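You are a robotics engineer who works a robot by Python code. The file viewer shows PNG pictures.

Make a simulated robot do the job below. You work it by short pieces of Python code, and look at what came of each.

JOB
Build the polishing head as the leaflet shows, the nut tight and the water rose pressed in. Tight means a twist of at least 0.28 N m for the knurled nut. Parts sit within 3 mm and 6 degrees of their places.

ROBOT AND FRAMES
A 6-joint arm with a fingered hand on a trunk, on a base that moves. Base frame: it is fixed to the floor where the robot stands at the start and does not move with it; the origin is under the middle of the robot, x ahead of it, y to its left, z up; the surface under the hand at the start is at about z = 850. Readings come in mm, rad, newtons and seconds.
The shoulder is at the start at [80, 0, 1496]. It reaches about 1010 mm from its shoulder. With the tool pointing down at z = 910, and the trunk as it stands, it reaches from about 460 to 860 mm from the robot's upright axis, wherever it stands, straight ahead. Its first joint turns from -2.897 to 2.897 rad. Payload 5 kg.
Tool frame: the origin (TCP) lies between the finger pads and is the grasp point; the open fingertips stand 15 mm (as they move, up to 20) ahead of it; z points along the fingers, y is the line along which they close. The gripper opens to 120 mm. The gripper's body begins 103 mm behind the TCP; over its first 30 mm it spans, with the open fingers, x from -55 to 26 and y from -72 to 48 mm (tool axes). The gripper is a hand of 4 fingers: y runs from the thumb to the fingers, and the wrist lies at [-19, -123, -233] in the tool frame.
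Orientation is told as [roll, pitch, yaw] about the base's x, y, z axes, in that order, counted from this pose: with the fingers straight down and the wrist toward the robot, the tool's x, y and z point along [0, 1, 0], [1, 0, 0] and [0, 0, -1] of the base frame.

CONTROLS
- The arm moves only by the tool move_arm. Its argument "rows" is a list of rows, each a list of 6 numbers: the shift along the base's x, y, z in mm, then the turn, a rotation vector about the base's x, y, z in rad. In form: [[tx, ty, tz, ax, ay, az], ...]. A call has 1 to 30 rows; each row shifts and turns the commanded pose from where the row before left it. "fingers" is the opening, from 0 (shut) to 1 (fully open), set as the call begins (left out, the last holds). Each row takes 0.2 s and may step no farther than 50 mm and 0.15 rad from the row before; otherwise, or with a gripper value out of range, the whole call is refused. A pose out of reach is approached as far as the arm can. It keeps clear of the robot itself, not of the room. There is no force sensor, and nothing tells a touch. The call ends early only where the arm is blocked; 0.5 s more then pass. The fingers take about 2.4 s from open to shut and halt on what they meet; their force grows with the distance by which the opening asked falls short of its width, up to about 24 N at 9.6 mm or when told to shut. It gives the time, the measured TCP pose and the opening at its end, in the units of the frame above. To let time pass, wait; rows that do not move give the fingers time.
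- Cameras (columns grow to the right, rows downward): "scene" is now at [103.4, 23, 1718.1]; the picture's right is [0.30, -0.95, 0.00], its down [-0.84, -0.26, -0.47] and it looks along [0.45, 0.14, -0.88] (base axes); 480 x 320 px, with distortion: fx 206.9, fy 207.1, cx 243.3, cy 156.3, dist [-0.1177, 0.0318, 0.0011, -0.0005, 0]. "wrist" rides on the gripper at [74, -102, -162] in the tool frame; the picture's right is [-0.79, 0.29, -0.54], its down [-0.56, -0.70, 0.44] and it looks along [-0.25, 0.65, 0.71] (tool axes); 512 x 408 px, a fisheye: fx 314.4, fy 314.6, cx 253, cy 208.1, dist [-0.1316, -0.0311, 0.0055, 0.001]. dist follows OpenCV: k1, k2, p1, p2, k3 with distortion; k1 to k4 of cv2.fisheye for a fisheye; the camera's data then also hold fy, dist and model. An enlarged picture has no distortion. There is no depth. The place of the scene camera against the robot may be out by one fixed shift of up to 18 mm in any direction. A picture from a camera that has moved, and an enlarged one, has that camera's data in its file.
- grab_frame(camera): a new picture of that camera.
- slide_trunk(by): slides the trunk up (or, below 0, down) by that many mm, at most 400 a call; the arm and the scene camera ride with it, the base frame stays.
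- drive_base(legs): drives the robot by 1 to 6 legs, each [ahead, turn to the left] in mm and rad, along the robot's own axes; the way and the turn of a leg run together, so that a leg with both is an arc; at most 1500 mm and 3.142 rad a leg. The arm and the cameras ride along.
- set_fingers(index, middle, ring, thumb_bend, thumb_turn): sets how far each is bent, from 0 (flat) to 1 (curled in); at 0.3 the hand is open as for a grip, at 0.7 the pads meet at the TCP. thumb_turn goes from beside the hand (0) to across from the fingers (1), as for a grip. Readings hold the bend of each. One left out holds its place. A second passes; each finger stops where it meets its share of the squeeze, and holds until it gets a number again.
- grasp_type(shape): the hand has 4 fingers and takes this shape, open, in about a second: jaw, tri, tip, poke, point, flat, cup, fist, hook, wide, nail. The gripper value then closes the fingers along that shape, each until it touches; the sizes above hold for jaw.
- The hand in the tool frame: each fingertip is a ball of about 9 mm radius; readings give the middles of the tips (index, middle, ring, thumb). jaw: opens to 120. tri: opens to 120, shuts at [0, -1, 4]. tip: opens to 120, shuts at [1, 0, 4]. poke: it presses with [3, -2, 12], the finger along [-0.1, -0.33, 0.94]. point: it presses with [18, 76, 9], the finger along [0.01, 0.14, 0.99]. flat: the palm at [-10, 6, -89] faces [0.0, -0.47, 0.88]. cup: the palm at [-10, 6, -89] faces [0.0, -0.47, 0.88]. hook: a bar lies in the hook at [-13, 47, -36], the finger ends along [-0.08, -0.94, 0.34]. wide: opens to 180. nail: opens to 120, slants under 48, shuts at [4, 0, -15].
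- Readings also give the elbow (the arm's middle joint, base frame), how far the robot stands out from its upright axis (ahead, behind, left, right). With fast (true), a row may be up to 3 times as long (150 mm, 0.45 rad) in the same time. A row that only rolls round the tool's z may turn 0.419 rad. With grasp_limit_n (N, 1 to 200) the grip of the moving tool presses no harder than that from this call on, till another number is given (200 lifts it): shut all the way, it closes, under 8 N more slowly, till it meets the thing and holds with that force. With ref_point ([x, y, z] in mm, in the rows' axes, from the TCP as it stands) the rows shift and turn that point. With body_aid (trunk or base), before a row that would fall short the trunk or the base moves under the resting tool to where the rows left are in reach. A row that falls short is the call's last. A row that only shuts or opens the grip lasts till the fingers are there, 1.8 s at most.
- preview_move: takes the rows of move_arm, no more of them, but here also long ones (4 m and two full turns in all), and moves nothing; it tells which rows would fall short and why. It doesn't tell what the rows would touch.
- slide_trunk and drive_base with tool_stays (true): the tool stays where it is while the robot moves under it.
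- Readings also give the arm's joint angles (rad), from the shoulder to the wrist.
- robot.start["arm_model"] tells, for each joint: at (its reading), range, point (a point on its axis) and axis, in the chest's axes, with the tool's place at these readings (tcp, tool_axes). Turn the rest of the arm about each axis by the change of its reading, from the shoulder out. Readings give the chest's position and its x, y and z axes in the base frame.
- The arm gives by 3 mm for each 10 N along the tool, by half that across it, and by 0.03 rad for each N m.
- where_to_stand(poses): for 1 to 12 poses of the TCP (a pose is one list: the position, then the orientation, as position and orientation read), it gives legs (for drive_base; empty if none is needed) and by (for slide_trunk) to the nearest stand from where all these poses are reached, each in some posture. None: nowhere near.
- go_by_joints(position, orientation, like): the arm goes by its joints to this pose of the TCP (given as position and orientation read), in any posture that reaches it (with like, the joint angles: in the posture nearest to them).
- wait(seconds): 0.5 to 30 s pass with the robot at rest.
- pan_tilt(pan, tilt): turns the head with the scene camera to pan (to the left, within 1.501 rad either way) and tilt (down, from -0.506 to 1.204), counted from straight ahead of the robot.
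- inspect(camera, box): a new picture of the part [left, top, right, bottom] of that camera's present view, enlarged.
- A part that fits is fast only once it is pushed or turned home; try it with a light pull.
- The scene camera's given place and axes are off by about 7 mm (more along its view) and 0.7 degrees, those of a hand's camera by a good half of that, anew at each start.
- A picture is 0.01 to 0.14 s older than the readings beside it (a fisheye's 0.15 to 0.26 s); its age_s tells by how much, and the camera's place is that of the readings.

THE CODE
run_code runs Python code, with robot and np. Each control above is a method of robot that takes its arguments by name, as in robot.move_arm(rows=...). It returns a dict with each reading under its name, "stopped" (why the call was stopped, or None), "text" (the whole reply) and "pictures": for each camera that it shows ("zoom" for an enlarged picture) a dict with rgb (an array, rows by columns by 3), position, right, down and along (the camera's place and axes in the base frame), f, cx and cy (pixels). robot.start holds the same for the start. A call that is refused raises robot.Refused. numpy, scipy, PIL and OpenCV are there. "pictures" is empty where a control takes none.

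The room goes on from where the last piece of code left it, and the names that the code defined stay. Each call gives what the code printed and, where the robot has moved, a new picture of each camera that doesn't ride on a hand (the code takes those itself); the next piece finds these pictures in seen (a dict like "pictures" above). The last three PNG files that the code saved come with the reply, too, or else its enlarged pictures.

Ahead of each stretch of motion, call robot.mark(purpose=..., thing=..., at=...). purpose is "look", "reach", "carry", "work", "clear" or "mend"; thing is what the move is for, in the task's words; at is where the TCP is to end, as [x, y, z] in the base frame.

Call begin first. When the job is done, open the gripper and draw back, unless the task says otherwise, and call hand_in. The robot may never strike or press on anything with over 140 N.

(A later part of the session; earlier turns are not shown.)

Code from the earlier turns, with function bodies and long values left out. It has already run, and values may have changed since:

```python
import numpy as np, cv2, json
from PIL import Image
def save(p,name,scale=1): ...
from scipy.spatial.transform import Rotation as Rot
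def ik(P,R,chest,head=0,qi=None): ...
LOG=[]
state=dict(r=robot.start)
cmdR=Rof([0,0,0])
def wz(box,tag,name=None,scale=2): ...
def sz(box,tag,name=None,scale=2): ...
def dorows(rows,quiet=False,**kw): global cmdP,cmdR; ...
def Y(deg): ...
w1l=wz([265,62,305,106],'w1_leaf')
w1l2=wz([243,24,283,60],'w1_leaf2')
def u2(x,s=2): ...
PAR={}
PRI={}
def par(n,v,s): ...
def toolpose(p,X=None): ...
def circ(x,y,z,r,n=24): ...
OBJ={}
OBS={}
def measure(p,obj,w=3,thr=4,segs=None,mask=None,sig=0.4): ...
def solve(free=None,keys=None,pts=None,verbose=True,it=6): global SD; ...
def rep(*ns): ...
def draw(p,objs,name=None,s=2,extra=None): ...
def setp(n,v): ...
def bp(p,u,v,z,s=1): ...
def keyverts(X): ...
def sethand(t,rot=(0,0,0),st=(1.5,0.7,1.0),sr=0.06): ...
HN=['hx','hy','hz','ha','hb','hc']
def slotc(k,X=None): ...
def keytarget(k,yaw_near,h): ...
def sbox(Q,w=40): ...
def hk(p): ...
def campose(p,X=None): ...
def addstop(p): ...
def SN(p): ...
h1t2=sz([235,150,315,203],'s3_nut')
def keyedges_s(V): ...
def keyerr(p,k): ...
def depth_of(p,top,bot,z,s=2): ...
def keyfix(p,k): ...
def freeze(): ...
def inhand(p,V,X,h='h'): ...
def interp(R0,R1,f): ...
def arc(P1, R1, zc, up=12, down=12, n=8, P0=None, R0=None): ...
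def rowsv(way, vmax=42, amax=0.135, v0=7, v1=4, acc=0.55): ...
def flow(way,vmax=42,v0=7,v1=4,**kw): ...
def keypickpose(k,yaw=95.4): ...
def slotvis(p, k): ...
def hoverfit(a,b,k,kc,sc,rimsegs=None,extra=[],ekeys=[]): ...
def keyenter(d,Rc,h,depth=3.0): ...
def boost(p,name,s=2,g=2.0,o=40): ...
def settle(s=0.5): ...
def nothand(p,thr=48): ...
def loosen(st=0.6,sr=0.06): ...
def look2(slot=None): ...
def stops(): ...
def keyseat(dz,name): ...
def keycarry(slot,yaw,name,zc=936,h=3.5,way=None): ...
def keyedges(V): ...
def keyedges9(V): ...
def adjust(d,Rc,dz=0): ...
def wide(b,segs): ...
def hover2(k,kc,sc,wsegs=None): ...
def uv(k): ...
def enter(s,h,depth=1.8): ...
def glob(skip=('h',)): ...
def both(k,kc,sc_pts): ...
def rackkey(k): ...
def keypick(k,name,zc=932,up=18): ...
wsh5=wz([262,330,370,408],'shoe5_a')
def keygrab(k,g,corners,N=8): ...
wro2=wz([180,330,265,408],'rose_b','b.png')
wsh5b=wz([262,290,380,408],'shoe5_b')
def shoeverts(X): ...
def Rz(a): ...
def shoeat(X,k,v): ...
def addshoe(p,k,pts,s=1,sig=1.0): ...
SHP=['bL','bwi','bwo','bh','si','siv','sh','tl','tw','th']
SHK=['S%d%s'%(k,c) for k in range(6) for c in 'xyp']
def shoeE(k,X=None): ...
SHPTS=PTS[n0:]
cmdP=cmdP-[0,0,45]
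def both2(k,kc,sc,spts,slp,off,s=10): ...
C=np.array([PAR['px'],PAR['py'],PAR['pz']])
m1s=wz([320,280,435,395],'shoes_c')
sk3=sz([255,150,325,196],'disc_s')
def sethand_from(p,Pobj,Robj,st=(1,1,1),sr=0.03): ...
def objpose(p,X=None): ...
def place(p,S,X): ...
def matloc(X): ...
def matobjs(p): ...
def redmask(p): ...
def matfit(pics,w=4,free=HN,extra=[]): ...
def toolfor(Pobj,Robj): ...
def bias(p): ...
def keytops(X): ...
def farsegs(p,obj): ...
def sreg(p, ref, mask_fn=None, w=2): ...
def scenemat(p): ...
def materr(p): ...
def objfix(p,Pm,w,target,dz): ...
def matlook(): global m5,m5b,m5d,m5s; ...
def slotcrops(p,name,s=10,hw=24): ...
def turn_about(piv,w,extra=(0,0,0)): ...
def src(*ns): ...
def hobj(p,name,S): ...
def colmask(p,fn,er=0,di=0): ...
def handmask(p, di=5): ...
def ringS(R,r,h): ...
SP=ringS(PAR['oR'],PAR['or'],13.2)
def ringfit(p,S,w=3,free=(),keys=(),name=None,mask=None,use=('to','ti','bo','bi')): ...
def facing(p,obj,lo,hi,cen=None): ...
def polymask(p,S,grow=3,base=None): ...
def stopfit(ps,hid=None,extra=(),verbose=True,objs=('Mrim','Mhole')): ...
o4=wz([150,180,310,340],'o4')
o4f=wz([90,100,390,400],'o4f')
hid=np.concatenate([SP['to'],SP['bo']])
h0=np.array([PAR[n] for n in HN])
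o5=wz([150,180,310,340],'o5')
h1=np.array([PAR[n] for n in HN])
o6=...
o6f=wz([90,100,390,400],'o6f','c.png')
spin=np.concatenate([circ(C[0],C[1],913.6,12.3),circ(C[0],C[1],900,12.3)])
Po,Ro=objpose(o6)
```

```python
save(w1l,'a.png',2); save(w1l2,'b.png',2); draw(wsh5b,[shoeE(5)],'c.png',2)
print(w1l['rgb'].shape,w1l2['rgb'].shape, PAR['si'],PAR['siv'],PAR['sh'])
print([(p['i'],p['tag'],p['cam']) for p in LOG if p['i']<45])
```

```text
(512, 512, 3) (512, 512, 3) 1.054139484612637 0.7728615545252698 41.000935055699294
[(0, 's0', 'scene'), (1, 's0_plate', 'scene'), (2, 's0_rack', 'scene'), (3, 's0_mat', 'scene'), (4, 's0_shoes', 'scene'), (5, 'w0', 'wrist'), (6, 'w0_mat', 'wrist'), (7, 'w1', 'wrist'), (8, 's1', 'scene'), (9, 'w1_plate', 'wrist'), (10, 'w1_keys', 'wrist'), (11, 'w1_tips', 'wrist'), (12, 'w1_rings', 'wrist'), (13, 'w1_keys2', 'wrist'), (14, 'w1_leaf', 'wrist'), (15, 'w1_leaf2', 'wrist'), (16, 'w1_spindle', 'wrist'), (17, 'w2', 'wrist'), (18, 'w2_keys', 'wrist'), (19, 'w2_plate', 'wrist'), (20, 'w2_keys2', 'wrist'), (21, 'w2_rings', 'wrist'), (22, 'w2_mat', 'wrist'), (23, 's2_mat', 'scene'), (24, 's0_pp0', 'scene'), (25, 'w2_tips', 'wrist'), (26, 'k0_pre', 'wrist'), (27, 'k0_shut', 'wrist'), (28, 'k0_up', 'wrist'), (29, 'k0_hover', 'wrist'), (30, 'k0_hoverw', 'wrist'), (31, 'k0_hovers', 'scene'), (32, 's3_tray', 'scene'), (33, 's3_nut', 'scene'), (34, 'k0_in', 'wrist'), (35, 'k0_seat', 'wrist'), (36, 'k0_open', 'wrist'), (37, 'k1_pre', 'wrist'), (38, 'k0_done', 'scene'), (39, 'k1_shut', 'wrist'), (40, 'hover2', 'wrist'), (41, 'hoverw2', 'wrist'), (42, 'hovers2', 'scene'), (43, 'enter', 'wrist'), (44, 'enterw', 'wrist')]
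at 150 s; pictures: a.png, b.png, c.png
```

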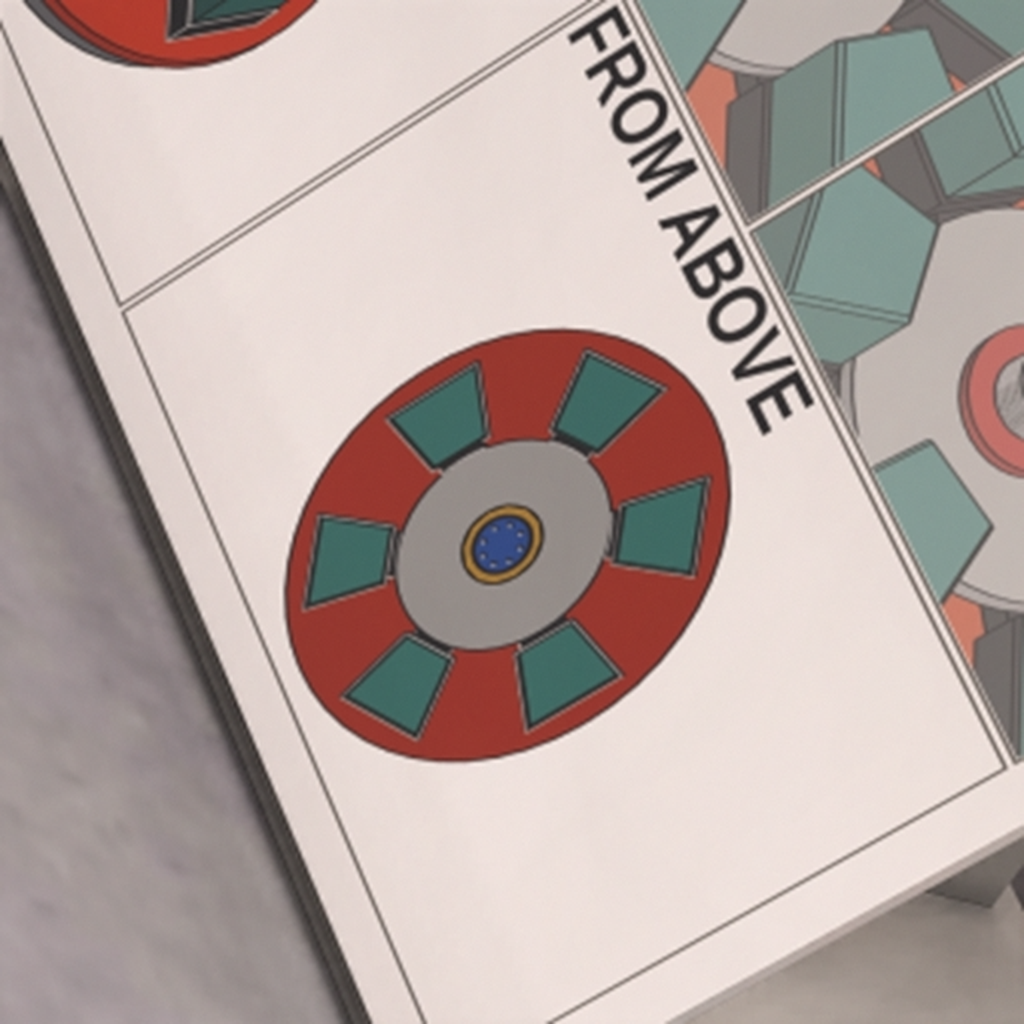

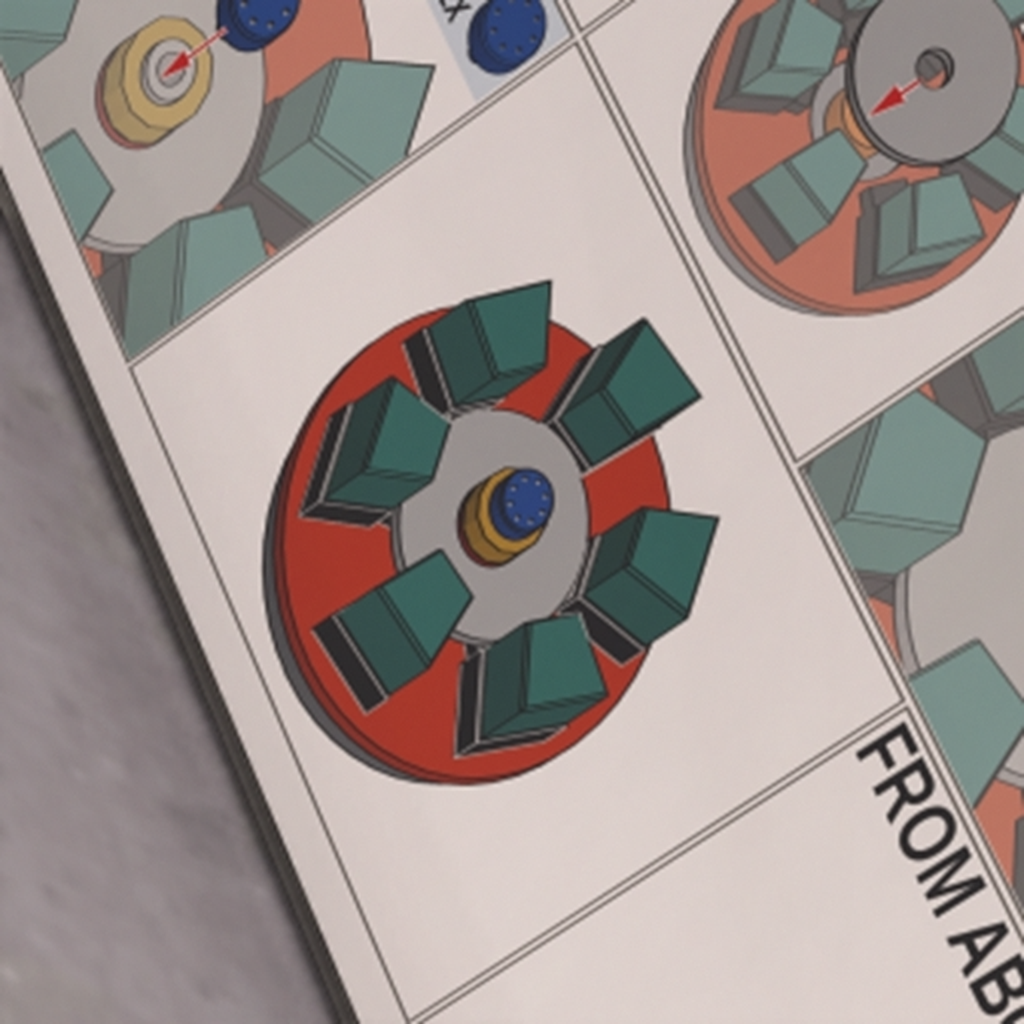

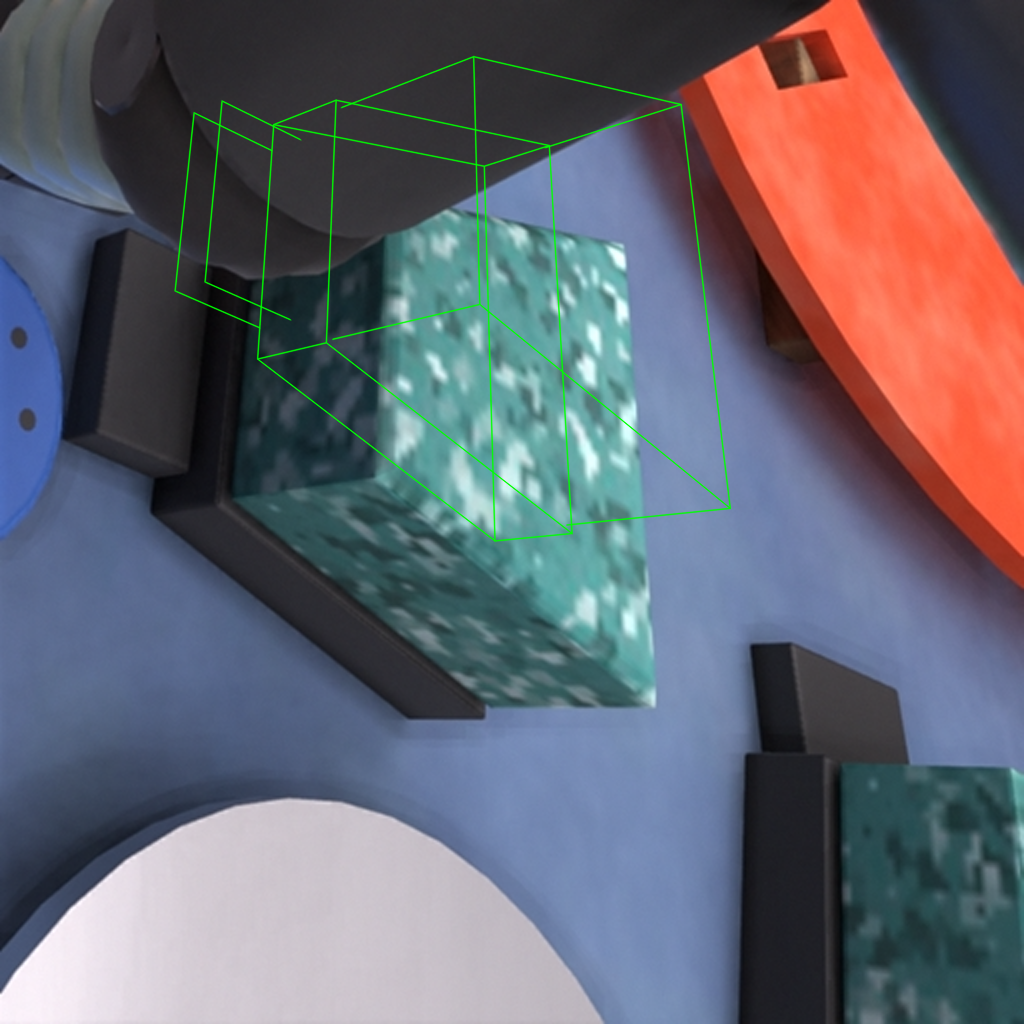

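```python
pp={0:[(587,351),(665,389),(553,430),(598,453)],1:[(710,477),(695,577),(617,505),(612,564)],2:[(622,676),(527,731),(578,621),(518,651)],3:[(417,739),(343,697),(454,657),(408,632)],4:[(304,608),(318,515),(392,580),(394,524)],5:[(389,420),(478,361),(437,470),(489,441)]}
srcp=[];dst=[]
for k,v in pp.items():
    Rk=Rz(k*np.pi/3)[:2,:2]
    for q,m in zip(v,[(108.2,-28.2),(108.2,28.2),(61.8,-17.4),(61.8,17.4)]): srcp.append(u2(q,2)); dst.append(Rk@m*4+512)
Hm,_=cv2.findHomography(np.array(srcp),np.array(dst))
im=cv2.warpPerspective(w1l['rgb'],Hm,(1024,1024),flags=cv2.INTER_CUBIC)
im=np.ascontiguousarray(im)
for r_ in (121,60): 
    for a in np.arange(0,360,5): cv2.circle(im,(int(512+4*r_*np.cos(np.radians(a))),int(512+4*r_*np.sin(np.radians(a)))),1,(255,255,0),-1)
for d in dst: cv2.circle(im,(int(round(d[0])),int(round(d[1]))),2,(255,255,0),-1)
Image.fromarray(im).save('a.png')
print(len(SHPTS),[(p['tag'],p['i']) for p,_,_,_ in SHPTS][::3])
print([(p['i'],p['tag']) for p in LOG if p['i']>=45])
print([ (n,round(PAR[n],2)) for n in SN(wsh5b)], wsh5b['tcp'],wsh5b['ori'])
```

```text
67 [('shoe5_a', 97), ('shoe5_a', 97), ('shoe5_a', 97), ('shoe5_a', 97), ('shoe5_a', 97), ('shoe5_a', 97), ('shoe5_b', 110), ('shoe5_b', 110), ('shoe5_b', 110), ('shoe5_b', 110), ('s3_nut', 33), ('s3_nut', 33), ('s3_nut', 33), ('s3_nut', 33), ('s3_nut', 33), ('s3_nut', 33), ('s3_nut', 33), ('s0_shoes', 4), ('s0_shoes', 4), ('s0_shoes', 4), ('s0_shoes', 4), ('s0_shoes', 4), ('s0_shoes', 4)]
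[(45, 'enterz'), (46, 'enter'), (47, 'hover'), (48, 'hoverw'), (49, 'hover'), (50, 'hoverw'), (51, 'hover'), (52, 'hoverw'), (53, 'hover'), (54, 'hoverw'), (55, 'hover'), (56, 'hoverw'), (57, 'seated'), (58, 'k2_pre'), (59, 'k1_done'), (60, 'rack_rest'), (61, 'hover'), (62, 'hoverw'), (63, 'hovers5'), (64, 'hover'), (65, 'hoverw'), (66, 'hover'), (67, 'hover'), (68, 'hover'), (69, 'hover'), (70, 'hoverw'), (71, 'hover'), (72, 'hover'), (73, 'hover'), (74, 'hoverw'), (75, 'hover'), (76, 'hoverw'), (77, 'hover'), (78, 'hoverw'), (79, 'hover'), (80, 'hoverw'), (81, 'seated'), (82, 'k3_pre'), (83, 'rack_rest'), (84, 'k2_done'), (85, 'hover'), (86, 'hoverw'), (87, 'hovers1'), (88, 'hover'), (89, 'hoverw'), (90, 'hovers'), (91, 'hover'), (92, 'hoverw'), (93, 'seated'), (94, 'k4_pre'), (95, 'k3_done'), (96, 'rack_view'), (97, 'shoe5_a'), (98, 'rose_a'), (99, 'hover'), (100, 'hoverw'), (101, 'hovers4'), (102, 'hover'), (103, 'hoverw'), (104, 'hovers'), (105, 'hover'), (106, 'hoverw'), (107, 'seated'), (108, 'k5_pre'), (109, 'rose_b'), (110, 'shoe5_b'), (111, 'rack_view'), (112, 'k4_done'), (113, 'hover'), (114, 'hoverw'), (115, 'hovers'), (116, 'hover'), (117, 'hoverw'), (118, 'hovers'), (119, 'hover'), (120, 'hoverw'), (121, 'hovers'), (122, 'hover'), (123, 'hoverw'), (124, 'seated'), (125, 'mat_above'), (126, 'mat_above_z'), (127, 'keys_done'), (128, 'rings_b'), (129, 'nut_a'), (130, 'shoes_c'), (131, 'shoes_s'), (132, 'disc_s'), (133, 'mat_pre'), (134, 'mat_shut'), (135, 'mat_lift'), (136, 'mat_lift2'), (137, 'mat_hover'), (138, 'mat_hover2'), (139, 'mat_hover3'), (140, 'mat_hover4'), (141, 'mat_hovers'), (142, 'mat_hover'), (143, 'mat_hover2'), (144, 'mat_hover4'), (145, 'mat_hovers'), (146, 'mat_hover'), (147, 'mat_hover2'), (148, 'mat_hover4'), (149, 'mat_hovers'), (150, 'mat_hover'),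 (151, 'mat_hover2'), (152, 'mat_hover4'), (153, 'mat_hovers'), (154, 'mat_hover'), (155, 'mat_hover2'), (156, 'mat_hover4'), (157, 'mat_hovers'), (158, 'mat_hover3'), (159, 'mat_hover5'), (160, 'mat_hover'), (161, 'mat_hover2'), (162, 'mat_hover4'), (163, 'mat_hovers'), (164, 'mat_hover'), (165, 'mat_hover2'), (166, 'mat_hover4'), (167, 'mat_hovers'), (168, 'mat_rel'), (169, 'mat_rel'), (170, 'mat_rel'), (171, 'mat_rel'), (172, 'spacer_above'), (173, 'mat_done'), (174, 'o2'), (175, 'o3'), (176, 'o3f'), (177, 'o4'), (178, 'o4f'), (179, 'o5'), (180, 'o6'), (181, 'o6f'), (182, 's6')]
[('s87.5x', -0.48), ('s87.5y', 0.44), ('s87.5z', 0.06), ('s87.5a', -0.0), ('s87.5b', 0.0), ('s87.5c', -0.0)] [397.8  37.3 882.8] [ 0.01 -0.07  1.6 ]
at 150 s; pictures: a.png
```

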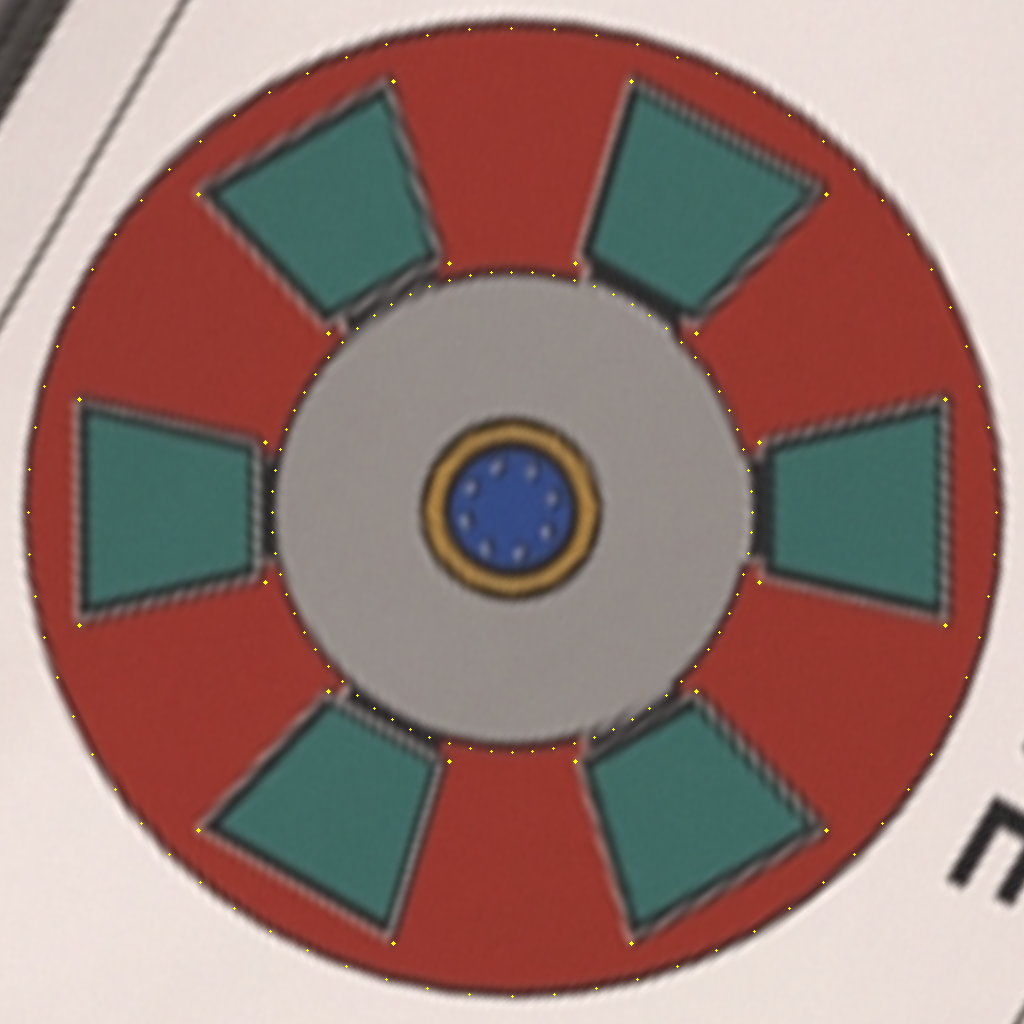

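```python
sA=sz(sbox(np.array([670,-70,870.]),40),'shA'); sB=sz(sbox(np.array([470,10,865.]),40),'shB')
draw(sA,[shoeE(k) for k in range(5)],'a.png',2); draw(sB,[shoeE(5)],'b.png',2); draw(m1s,[shoeE(k) for k in range(6)],'c.png',2)
print(m1s['tcp'],m1s['ori'],h1t2['tcp'],h1t2['ori'],h1t2['cam'])
```

```text
[553.7 156.7 923. ] [ 0.   -0.    0.09] [388.4 377.6 910. ] [ 0.02 -0.07  2.13] scene
at 150 s; pictures: a.png, b.png, c.png
```

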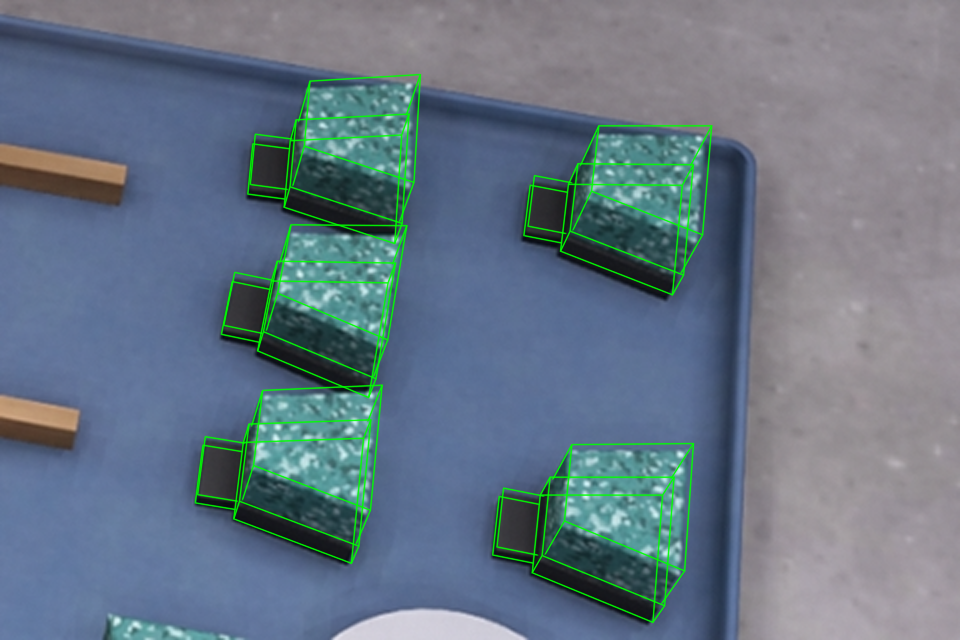

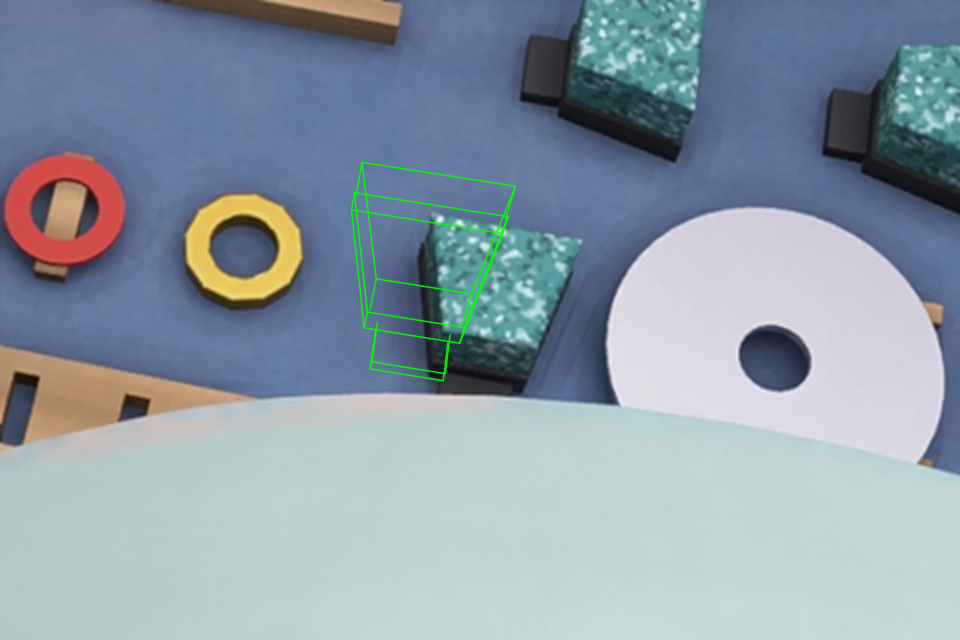

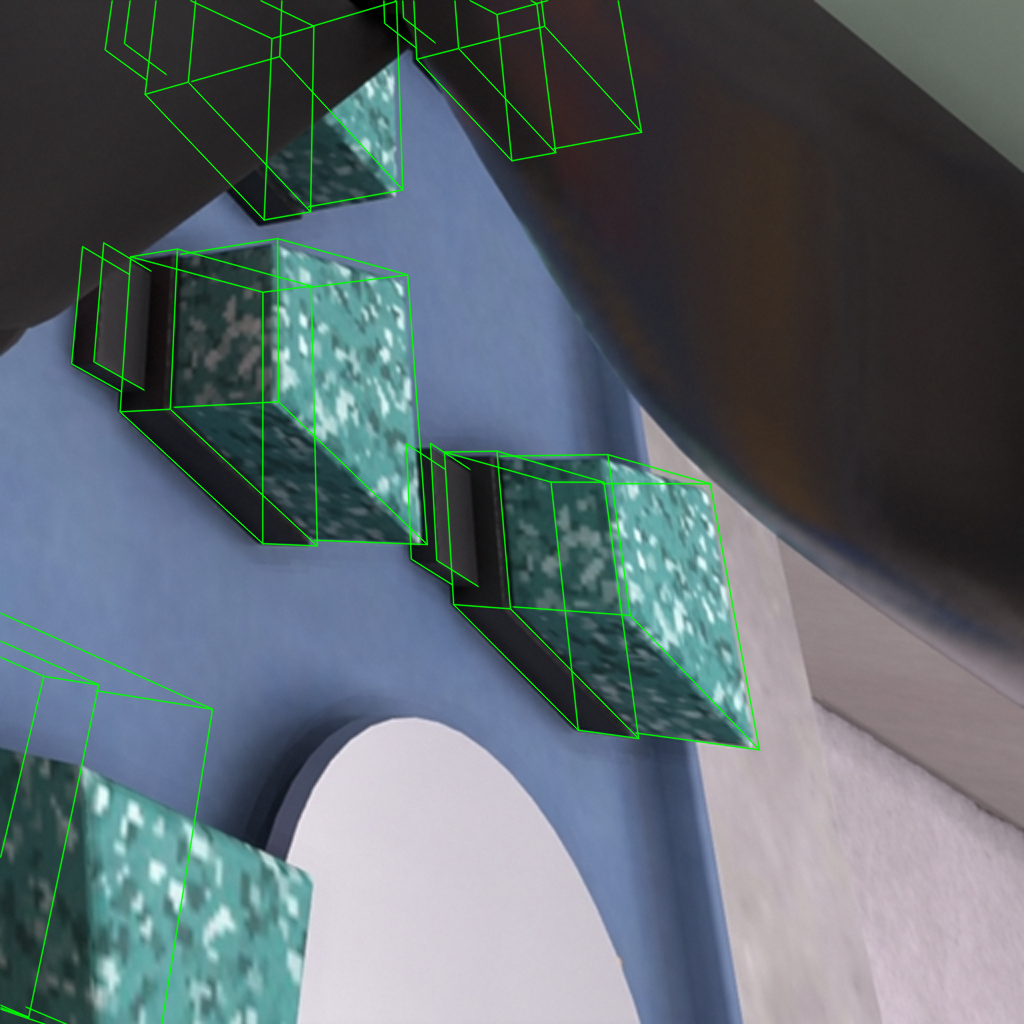

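```python
def prisms(X):
    L=X['bL']/2; wi=X['bwi']/2; wo=X['bwo']/2; s=X['si']; sv=X['siv']; t=X['tw']/2
    return [(np.array([[-L,-wi],[L,-wo],[L,wo],[-L,wi]]),0,X['bh']),
            (np.array([[-L+s,-wi+sv],[L-s,-wo+sv],[L-s,wo-sv],[-L+s,wi-sv]]),X['bh'],X['sh']),
            (np.array([[-L-X['tl'],-t],[-L,-t],[-L,t],[-L-X['tl'],t]]),0,X['th'])]
# edge list: (prism, kind, corner, piece, pieces)
EL=[]
for pi in range(3):
    for c in range(4):
        n=(3,3,1)[pi]
        if not(pi==2 and c==1):
            for j in range(n):
                if pi!=1: EL.append((pi,'b',c,j,n))
                EL.append((pi,'t',c,j,n))
        if not(pi==2 and c in(1,2)):
            n=(1,2,1)[pi]
            for j in range(n): EL.append((pi,'v',c,j,n))
def ssegs(X):
    PR=prisms(X); out=np.zeros((len(EL),2,3))
    for i,(pi,kd,c,j,n) in enumerate(EL):
        q,z0,z1=PR[pi]
        if kd=='v': a=(q[c,0],q[c,1],z0); b=(q[c,0],q[c,1],z1)
        else:
            z=z0 if kd=='b' else z1; d=(c+1)%4; a=(q[c,0],q[c,1],z); b=(q[d,0],q[d,1],z)
        a=np.array(a);b=np.array(b); out[i,0]=a+(b-a)*j/n; out[i,1]=a+(b-a)*(j+1)/n
    return out
_sc={}
def ssegc(X):
    key=tuple(X[n] for n in SHP)
    if key not in _sc:
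        if len(_sc)>50: _sc.clear()
        _sc[key]=ssegs(X)
    return _sc[key]
def hit(o,d,PR,eps=0.25):
    # does the ray from o along d pass through a (slightly shrunk) prism?
    for q,z0,z1 in PR:
        N=[];D=[]
        for c in range(len(q)):
            e=q[(c+1)%len(q)]-q[c]; n=np.array([e[1],-e[0],0])/np.linalg.norm(e); N.append(n); D.append(n[:2]@q[c]-eps)
        N+=[np.array([0,0,1.]),np.array([0,0,-1.])]; D+=[z1-eps,-z0-eps]; t0,t1=0,1e9
        for n,dd in zip(N,D):
            den=n@d; num=dd-n@o
            if abs(den)<1e-9:
                if num<0: t1=-1
            elif den>0: t1=min(t1,num/den)
            else: t0=max(t0,num/den)
        if t0<t1: return True
    return False
def svis(p,P,R,sil=False,others=()):
    cp=campose(p)[0]; c=R.T@(cp-P); S=ssegc(PAR); PR=prisms(PAR); out=[]
    for i,s in enumerate(S):
        ok=True
        for f in (0.2,0.8):
            m=s[0]+f*(s[1]-s[0]); d=c-m; d/=np.linalg.norm(d)
            if hit(m,d,PR): ok=False
            if sil and hit(m,-d,PR): ok=False
            for P2,R2 in others:
                if ok and hit(R2.T@(R@m+P-P2),R2.T@R@d,PR,eps=-1.5): ok=False
        if ok: out.append(i)
    return np.array(out,int)
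def spose(k,X=None):
    X=PAR if X is None else X
    return np.array([X['S%dx'%k],X['S%dy'%k],X['tz']]),Rz(X['S%dp'%k])
for k in range(6): OBJ['sh%d'%k]=lambda X,k=k: ssegc(X)@spose(k,X)[1].T+spose(k,X)[0]
# rough restart for shoe 5 from the scene picture
a=bp(sB,433,213,897,2); b=bp(sB,583,239,897,2); c=bp(sB,538,350,897,2); d=bp(sB,442,335,897,2)
cen=(a+b+c+d)/4; u=(a+b-c-d); print(cen,np.degrees(np.arctan2(u[1],u[0])),np.linalg.norm(a-b),np.linalg.norm(c-d))
par('S5x',cen[0],10); par('S5y',cen[1],10); par('S5p',np.arctan2(u[1],u[0]),0.1)
for k in range(5):
    for n,s in zip('xyp',(10,10,0.1)): par('S%d%s'%(k,n),PAR['S%d%s'%(k,n)],s)
print({n:PRI[n] for n in SHP+['tz']})
draw(wsh5b,[OBJ['sh5'](PAR)[svis(wsh5b,*spose(5))]],'a.png',2);draw(wsh5,[OBJ['sh5'](PAR)[svis(wsh5,*spose(5))]],'b.png',2); draw(sB,[OBJ['sh5'](PAR)[svis(sB,*spose(5))]],'c.png',2)
```

```text
[471.23   6.17 897.  ] 5.76413828142079 53.037933609673274 33.048562937359854
{'bL': (48.0, 5.0), 'bwi': (34.0, 5.0), 'bwo': (54.0, 5.0), 'bh': (12.0, 3.0), 'si': (1.0, 1.0), 'siv': (1.0, 1.0), 'sh': (42.0, 5.0), 'tl': (15.0, 4.0), 'tw': (26.0, 4.0), 'th': (7.0, 3.0), 'tz': (854, 5)}
at 150 s; pictures: a.png, b.png, c.png
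```

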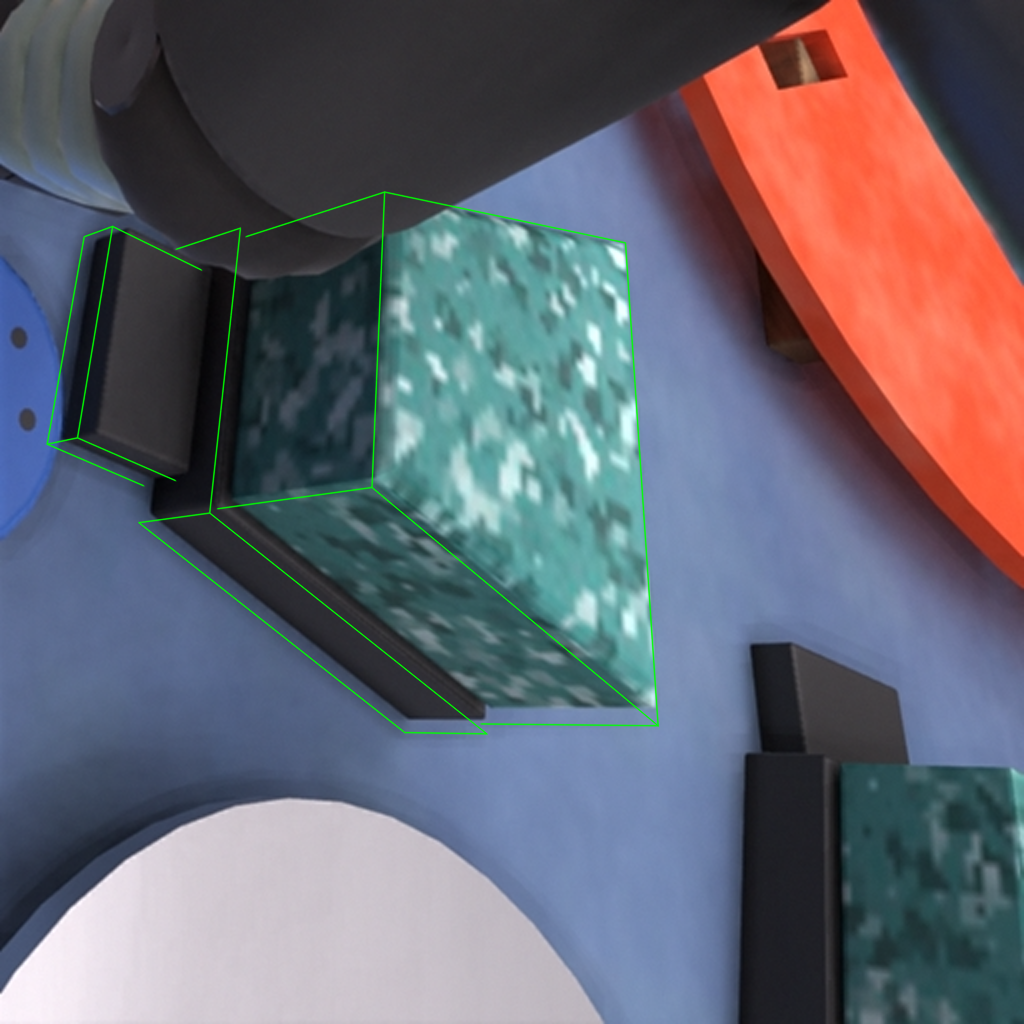

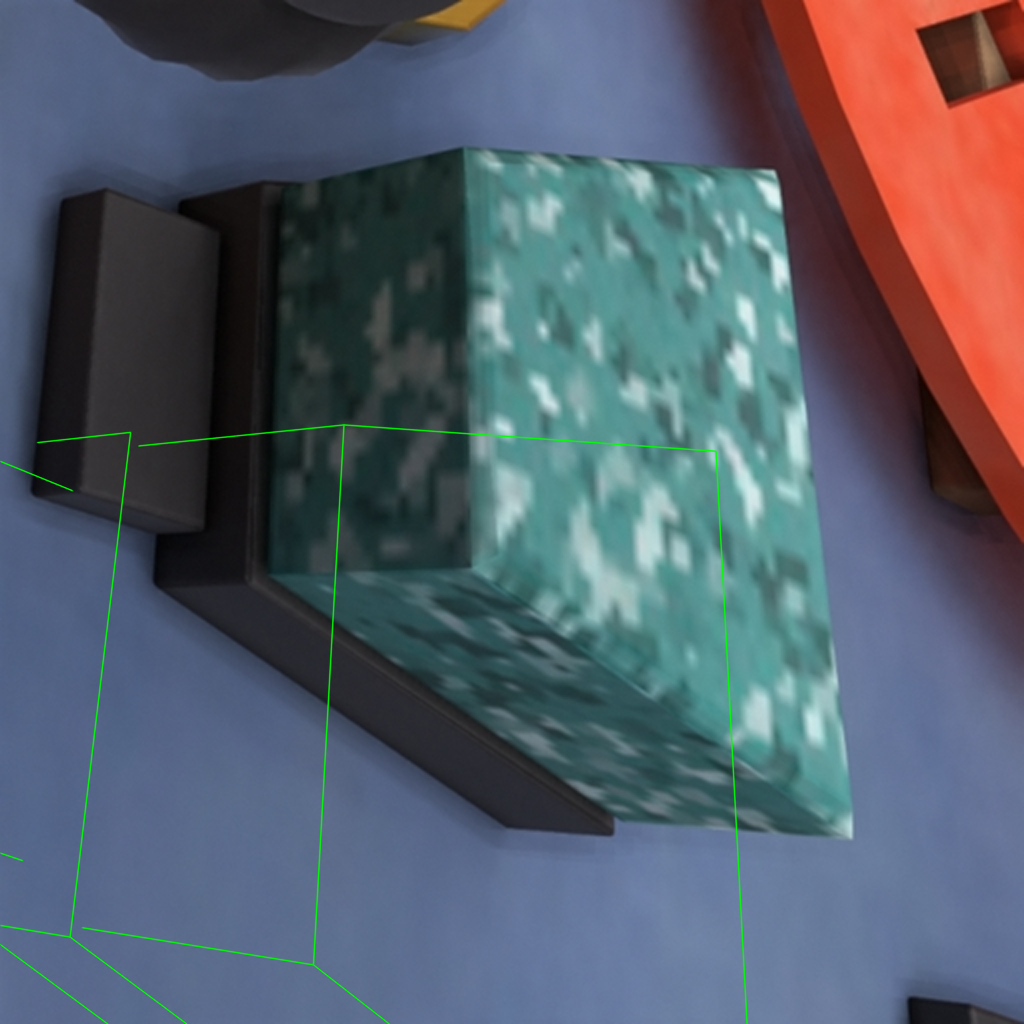

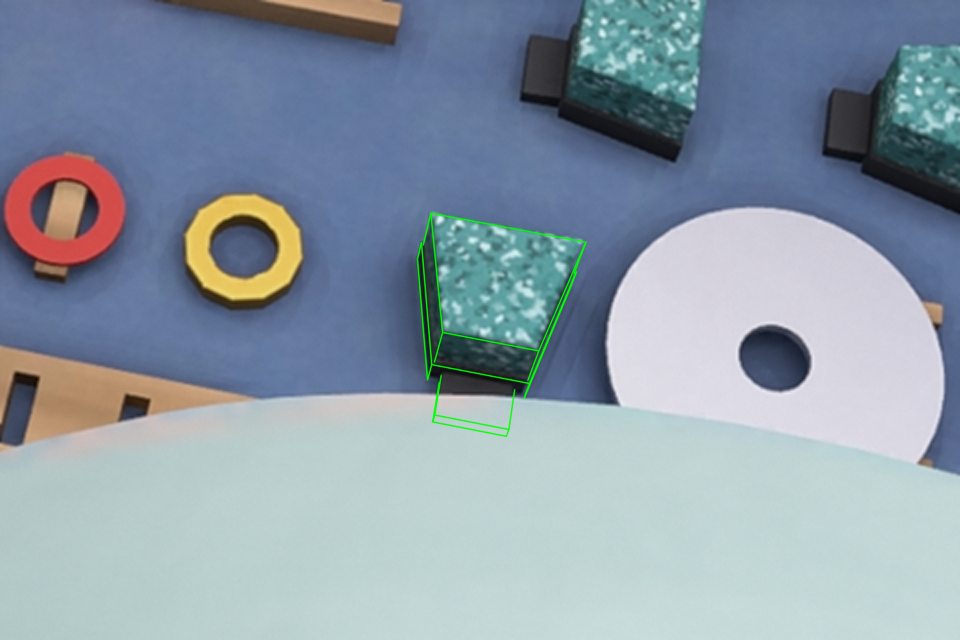

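```python
def smeas(p,k,w,sil=False,mask=None):
    return measure(p,'sh%d'%k,w=w,segs=svis(p,*spose(k),sil=sil,others=[spose(j) for j in range(6) if j!=k and j in LEFT]),mask=mask)
LEFT=set(range(6))
def darkfree(p,poly):
    m=np.ones(p['rgb'].shape[:2],np.uint8); cv2.fillPoly(m,[np.array(poly,np.int32)//2],0); return m>0
mk={wsh5b['i']:darkfree(wsh5b,[(0,0),(850,0),(680,110),(460,215),(390,255),(250,295),(170,260),(0,200)]),
    m1s['i']:darkfree(m1s,[(0,0),(1024,0),(1024,720),(650,420),(420,70),(140,265),(0,370)]),
    sB['i']:darkfree(sB,[(0,440),(250,388),(450,385),(700,405),(960,460),(960,640),(0,640)])}
jobs=[(wsh5b,5),(sB,5),(sB,2),(sB,4),(m1s,2),(m1s,4),(m1s,5),(m1s,1)]+[(sA,k) for k in range(5)]
par('tz',856,1.5)
for it,w in enumerate((7,4,2.5)):
    ks=[]
    for p,k in jobs: smeas(p,k,w if p['cam']=='wrist' else min(w,4),mask=mk.get(p['i'])); ks.append((p['i'],'sh%d'%k))
    solve(SHP+SHK+['tz']+SN(sA)+SN(m1s),ks,[],verbose=it==2)
rep(*SHP,'tz'); rep(*SHK); rep(*SN(sA),*SN(m1s))
def sdraw(p,ks,name): 
    im=draw(p,[OBJ['sh%d'%k](PAR)[svis(p,*spose(k))] for k in ks],None,2)
    for k in ks:
        if (p['i'],'sh%d'%k) in OBS:
            for q in OBS[(p['i'],'sh%d'%k)]['uv']: cv2.circle(im,tuple(int(v) for v in np.round((q+0.5)*2-0.5)),2,(255,0,255),-1)
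    Image.fromarray(im).save(name)
sdraw(wsh5b,[5],'a.png'); sdraw(m1s,[1,2,4,5],'b.png'); sdraw(sA,range(5),'c.png')
```

```text
shoe5_b/sh5:108,0.64 shB/sh5:60,0.52 shB/sh2:55,0.26 shB/sh4:48,0.25 shoes_c/sh2:107,0.31 shoes_c/sh4:112,0.26 shoes_c/sh5:26,0.33 shoes_c/sh1:28,0.29 shA/sh0:51,0.25 shA/sh1:56,0.29 shA/sh2:57,0.18 shA/sh3:57,0.31 shA/sh4:69,0.33
bL=45.77(0.16)  bwi=33.78(0.13)  bwo=54.94(0.15)  bh=16.58(0.12)  si=1.01(0.09)  siv=0.74(0.06)  sh=40.29(0.12)  tl=15.42(0.11)  tw=25.85(0.14)  th=7.42(0.17)  tz=855.72(0.29)
S0x=733.68(0.40)  S0y=-5.50(0.29)  S0p=-1.4292(0.0065)  S1x=659.00(0.36)  S1y=-12.61(0.24)  S1p=-1.5363(0.0050)  S2x=584.33(0.31)  S2y=-19.44(0.18)  S2p=-1.4634(0.0028)  S3x=744.16(0.42)  S3y=-119.86(0.29)  S3p=-1.5161(0.0063)  S4x=594.96(0.34)  S4y=-133.87(0.18)  S4p=-1.4997(0.0030)  S5x=472.38(0.23)  S5y=7.35(0.12)  S5p=0.1024(0.0015)
cs150.1x=0.15(0.32)  cs150.1y=0.35(0.37)  cs150.1z=-0.05(0.29)  cs150.1a=0.0000(0.0003)  cs150.1b=0.0000(0.0003)  cs150.1c=0.0005(0.0008)  s109.8x=-0.22(0.25)  s109.8y=0.39(0.32)  s109.8z=-0.29(0.30)  s109.8a=0.0001(0.0008)  s109.8b=-0.0016(0.0009)  s109.8c=-0.0014(0.0009)
at 150 s; pictures: a.png, b.png, c.png
```

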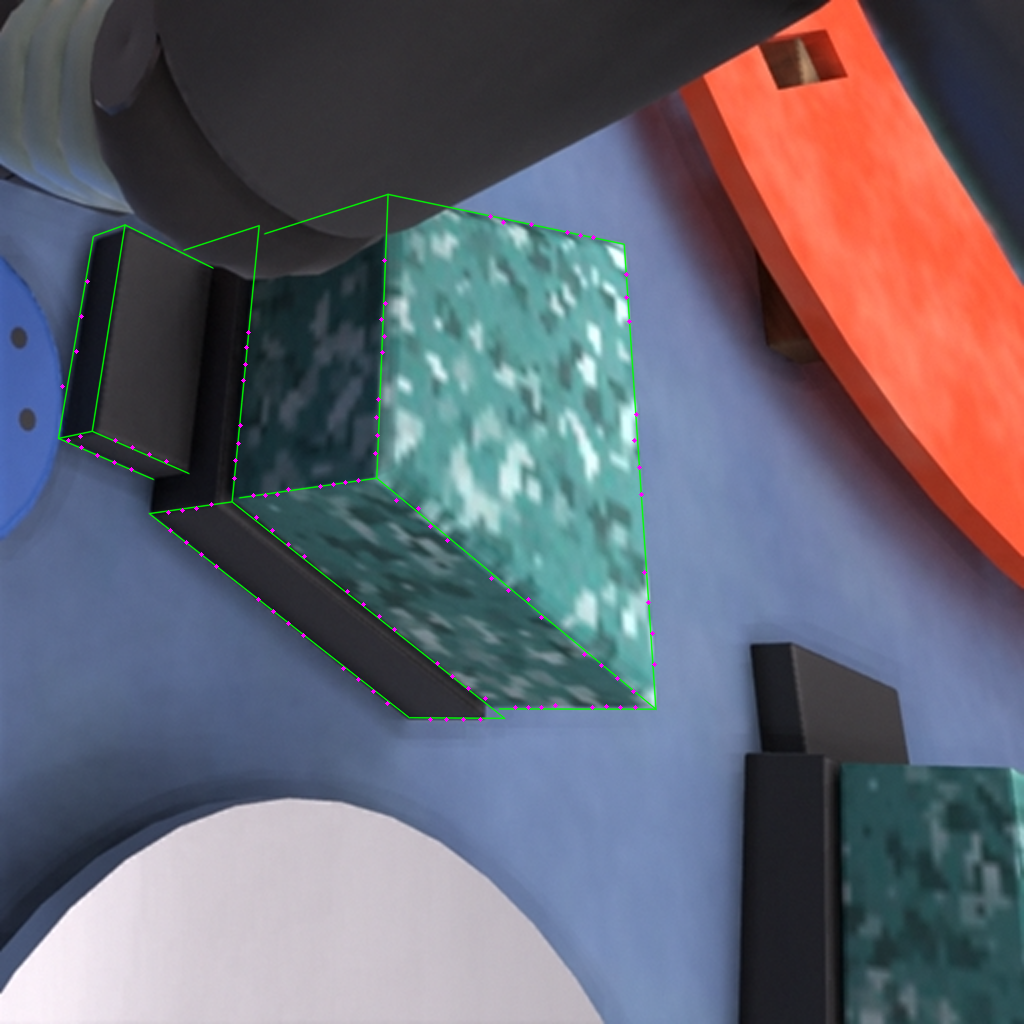

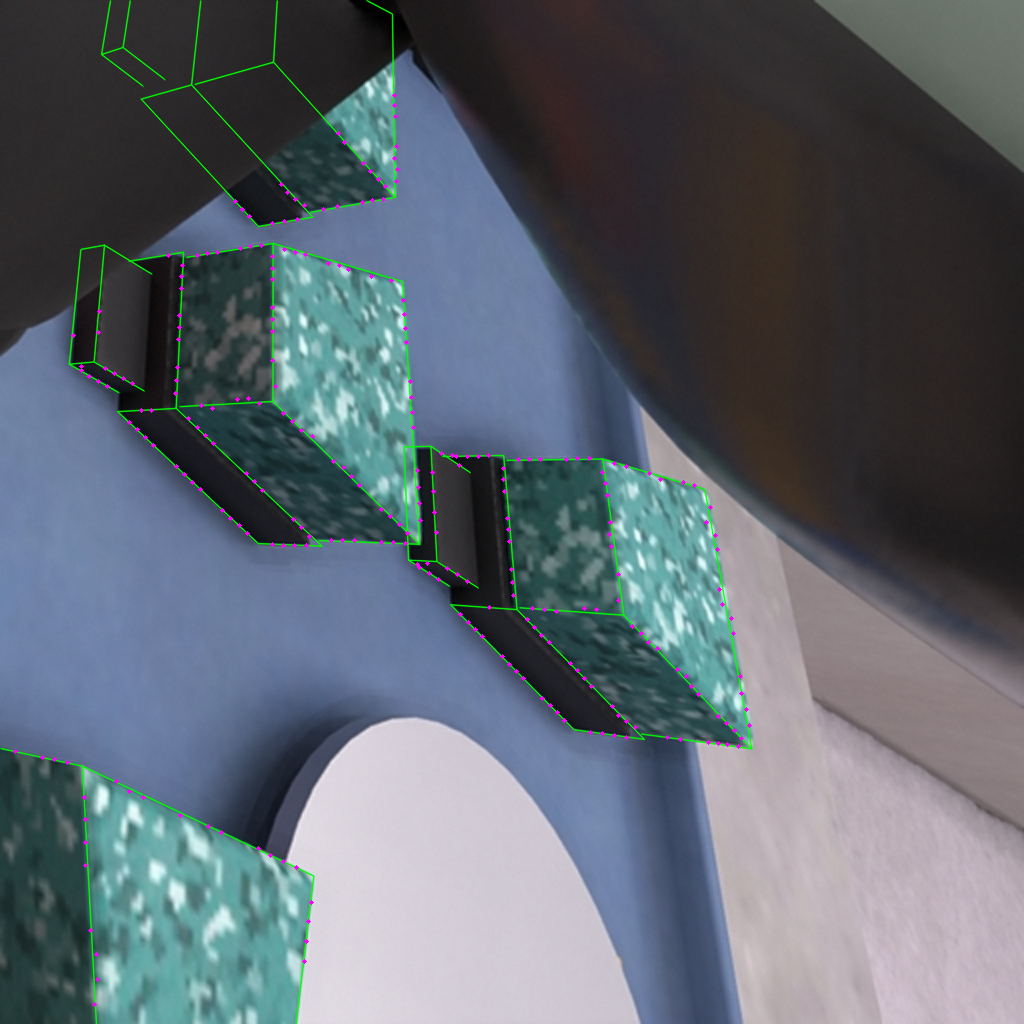

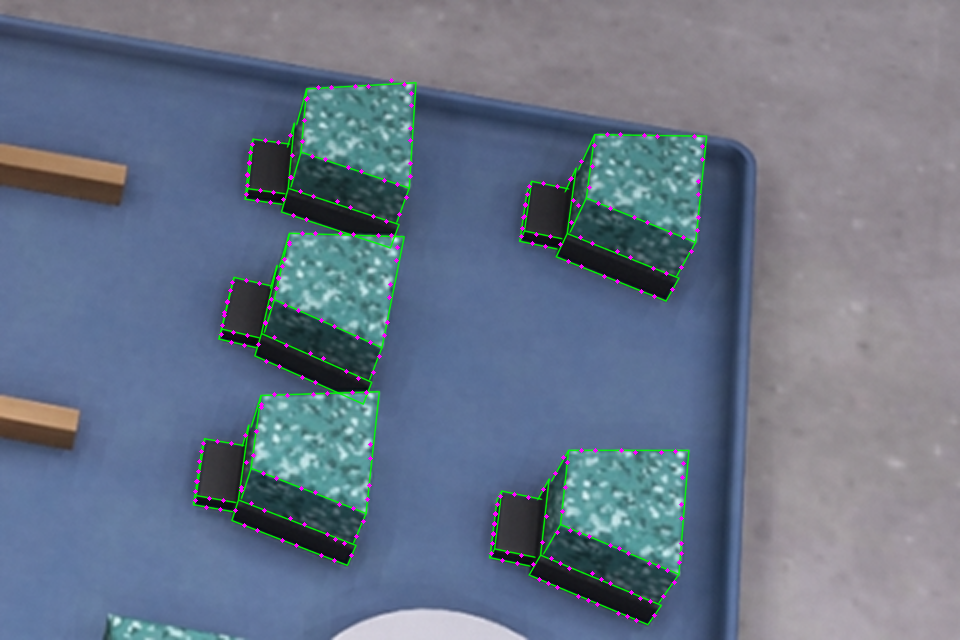

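```python
EL=[e for e in EL if not(e[0]==0 and e[1]=='t')]+[(1,'b',c,j,3) for c in range(4) for j in range(3)]; _sc.clear(); setp('bh',14.3)
for k_ in ks: del OBS[k_]
for it,w in enumerate((3,2.5)):
    ks=[]
    for p,k in jobs: smeas(p,k,w,mask=mk.get(p['i'])); ks.append((p['i'],'sh%d'%k))
    solve(SHP+SHK+['tz']+SN(sA)+SN(m1s),ks,[],verbose=it==1)
SHOBS=list(ks)
rep(*SHP,'tz'); rep(*SHK)
save(wro2,'a.png',2); save(h1t2,'b.png',2); save(sk3,'c.png',2)
ch=np.array(state['r']['chest position'])
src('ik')
for k in range(6):
    for add in (0,180):
        yw=(np.degrees(PAR['S%dp'%k])+add+180)%360-180
        o=ik(np.array([PAR['S%dx'%k],PAR['S%dy'%k],887]),Y(yw),ch); print(k,round(yw),o)
```

```text
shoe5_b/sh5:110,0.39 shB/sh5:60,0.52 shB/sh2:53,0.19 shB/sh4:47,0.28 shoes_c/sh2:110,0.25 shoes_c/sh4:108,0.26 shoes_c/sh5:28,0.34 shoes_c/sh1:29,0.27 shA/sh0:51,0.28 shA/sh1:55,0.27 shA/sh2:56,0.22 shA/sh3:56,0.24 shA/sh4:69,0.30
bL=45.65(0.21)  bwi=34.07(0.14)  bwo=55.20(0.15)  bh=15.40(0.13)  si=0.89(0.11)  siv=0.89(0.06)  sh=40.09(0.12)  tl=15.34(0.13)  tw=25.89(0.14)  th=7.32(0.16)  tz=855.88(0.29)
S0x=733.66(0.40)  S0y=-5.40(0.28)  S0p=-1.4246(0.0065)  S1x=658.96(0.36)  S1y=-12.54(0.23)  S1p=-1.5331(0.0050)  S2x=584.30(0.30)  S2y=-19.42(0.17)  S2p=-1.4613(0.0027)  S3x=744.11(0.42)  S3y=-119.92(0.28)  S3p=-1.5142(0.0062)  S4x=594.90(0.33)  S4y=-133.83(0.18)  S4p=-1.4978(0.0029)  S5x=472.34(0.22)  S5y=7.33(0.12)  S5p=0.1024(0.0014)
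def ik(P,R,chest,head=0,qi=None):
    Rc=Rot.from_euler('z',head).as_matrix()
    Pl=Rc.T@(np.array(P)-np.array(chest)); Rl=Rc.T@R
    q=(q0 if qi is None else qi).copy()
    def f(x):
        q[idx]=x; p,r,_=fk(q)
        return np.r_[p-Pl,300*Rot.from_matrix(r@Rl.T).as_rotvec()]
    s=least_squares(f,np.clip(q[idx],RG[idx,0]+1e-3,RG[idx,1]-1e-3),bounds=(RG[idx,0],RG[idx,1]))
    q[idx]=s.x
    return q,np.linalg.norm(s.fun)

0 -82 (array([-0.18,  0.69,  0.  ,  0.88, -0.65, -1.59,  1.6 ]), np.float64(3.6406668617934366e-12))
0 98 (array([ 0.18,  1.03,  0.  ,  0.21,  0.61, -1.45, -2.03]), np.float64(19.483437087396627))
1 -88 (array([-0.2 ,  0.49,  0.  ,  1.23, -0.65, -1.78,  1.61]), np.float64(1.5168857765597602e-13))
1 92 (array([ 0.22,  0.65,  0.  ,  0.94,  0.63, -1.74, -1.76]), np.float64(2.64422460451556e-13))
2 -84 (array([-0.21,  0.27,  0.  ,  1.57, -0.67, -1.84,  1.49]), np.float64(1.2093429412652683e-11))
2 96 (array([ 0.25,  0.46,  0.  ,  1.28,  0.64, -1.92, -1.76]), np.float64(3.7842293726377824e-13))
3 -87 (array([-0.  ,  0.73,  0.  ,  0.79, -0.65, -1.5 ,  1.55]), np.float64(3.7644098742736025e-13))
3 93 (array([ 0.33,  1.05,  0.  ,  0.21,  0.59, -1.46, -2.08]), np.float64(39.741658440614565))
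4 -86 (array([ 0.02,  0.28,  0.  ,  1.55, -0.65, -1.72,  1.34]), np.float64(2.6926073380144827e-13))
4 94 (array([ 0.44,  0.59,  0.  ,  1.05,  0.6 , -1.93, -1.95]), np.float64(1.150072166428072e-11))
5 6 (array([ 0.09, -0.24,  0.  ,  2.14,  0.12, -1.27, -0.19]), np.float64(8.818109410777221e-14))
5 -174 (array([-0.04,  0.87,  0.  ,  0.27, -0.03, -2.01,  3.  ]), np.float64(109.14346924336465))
at 150 s; pictures: a.png, b.png, c.png
```

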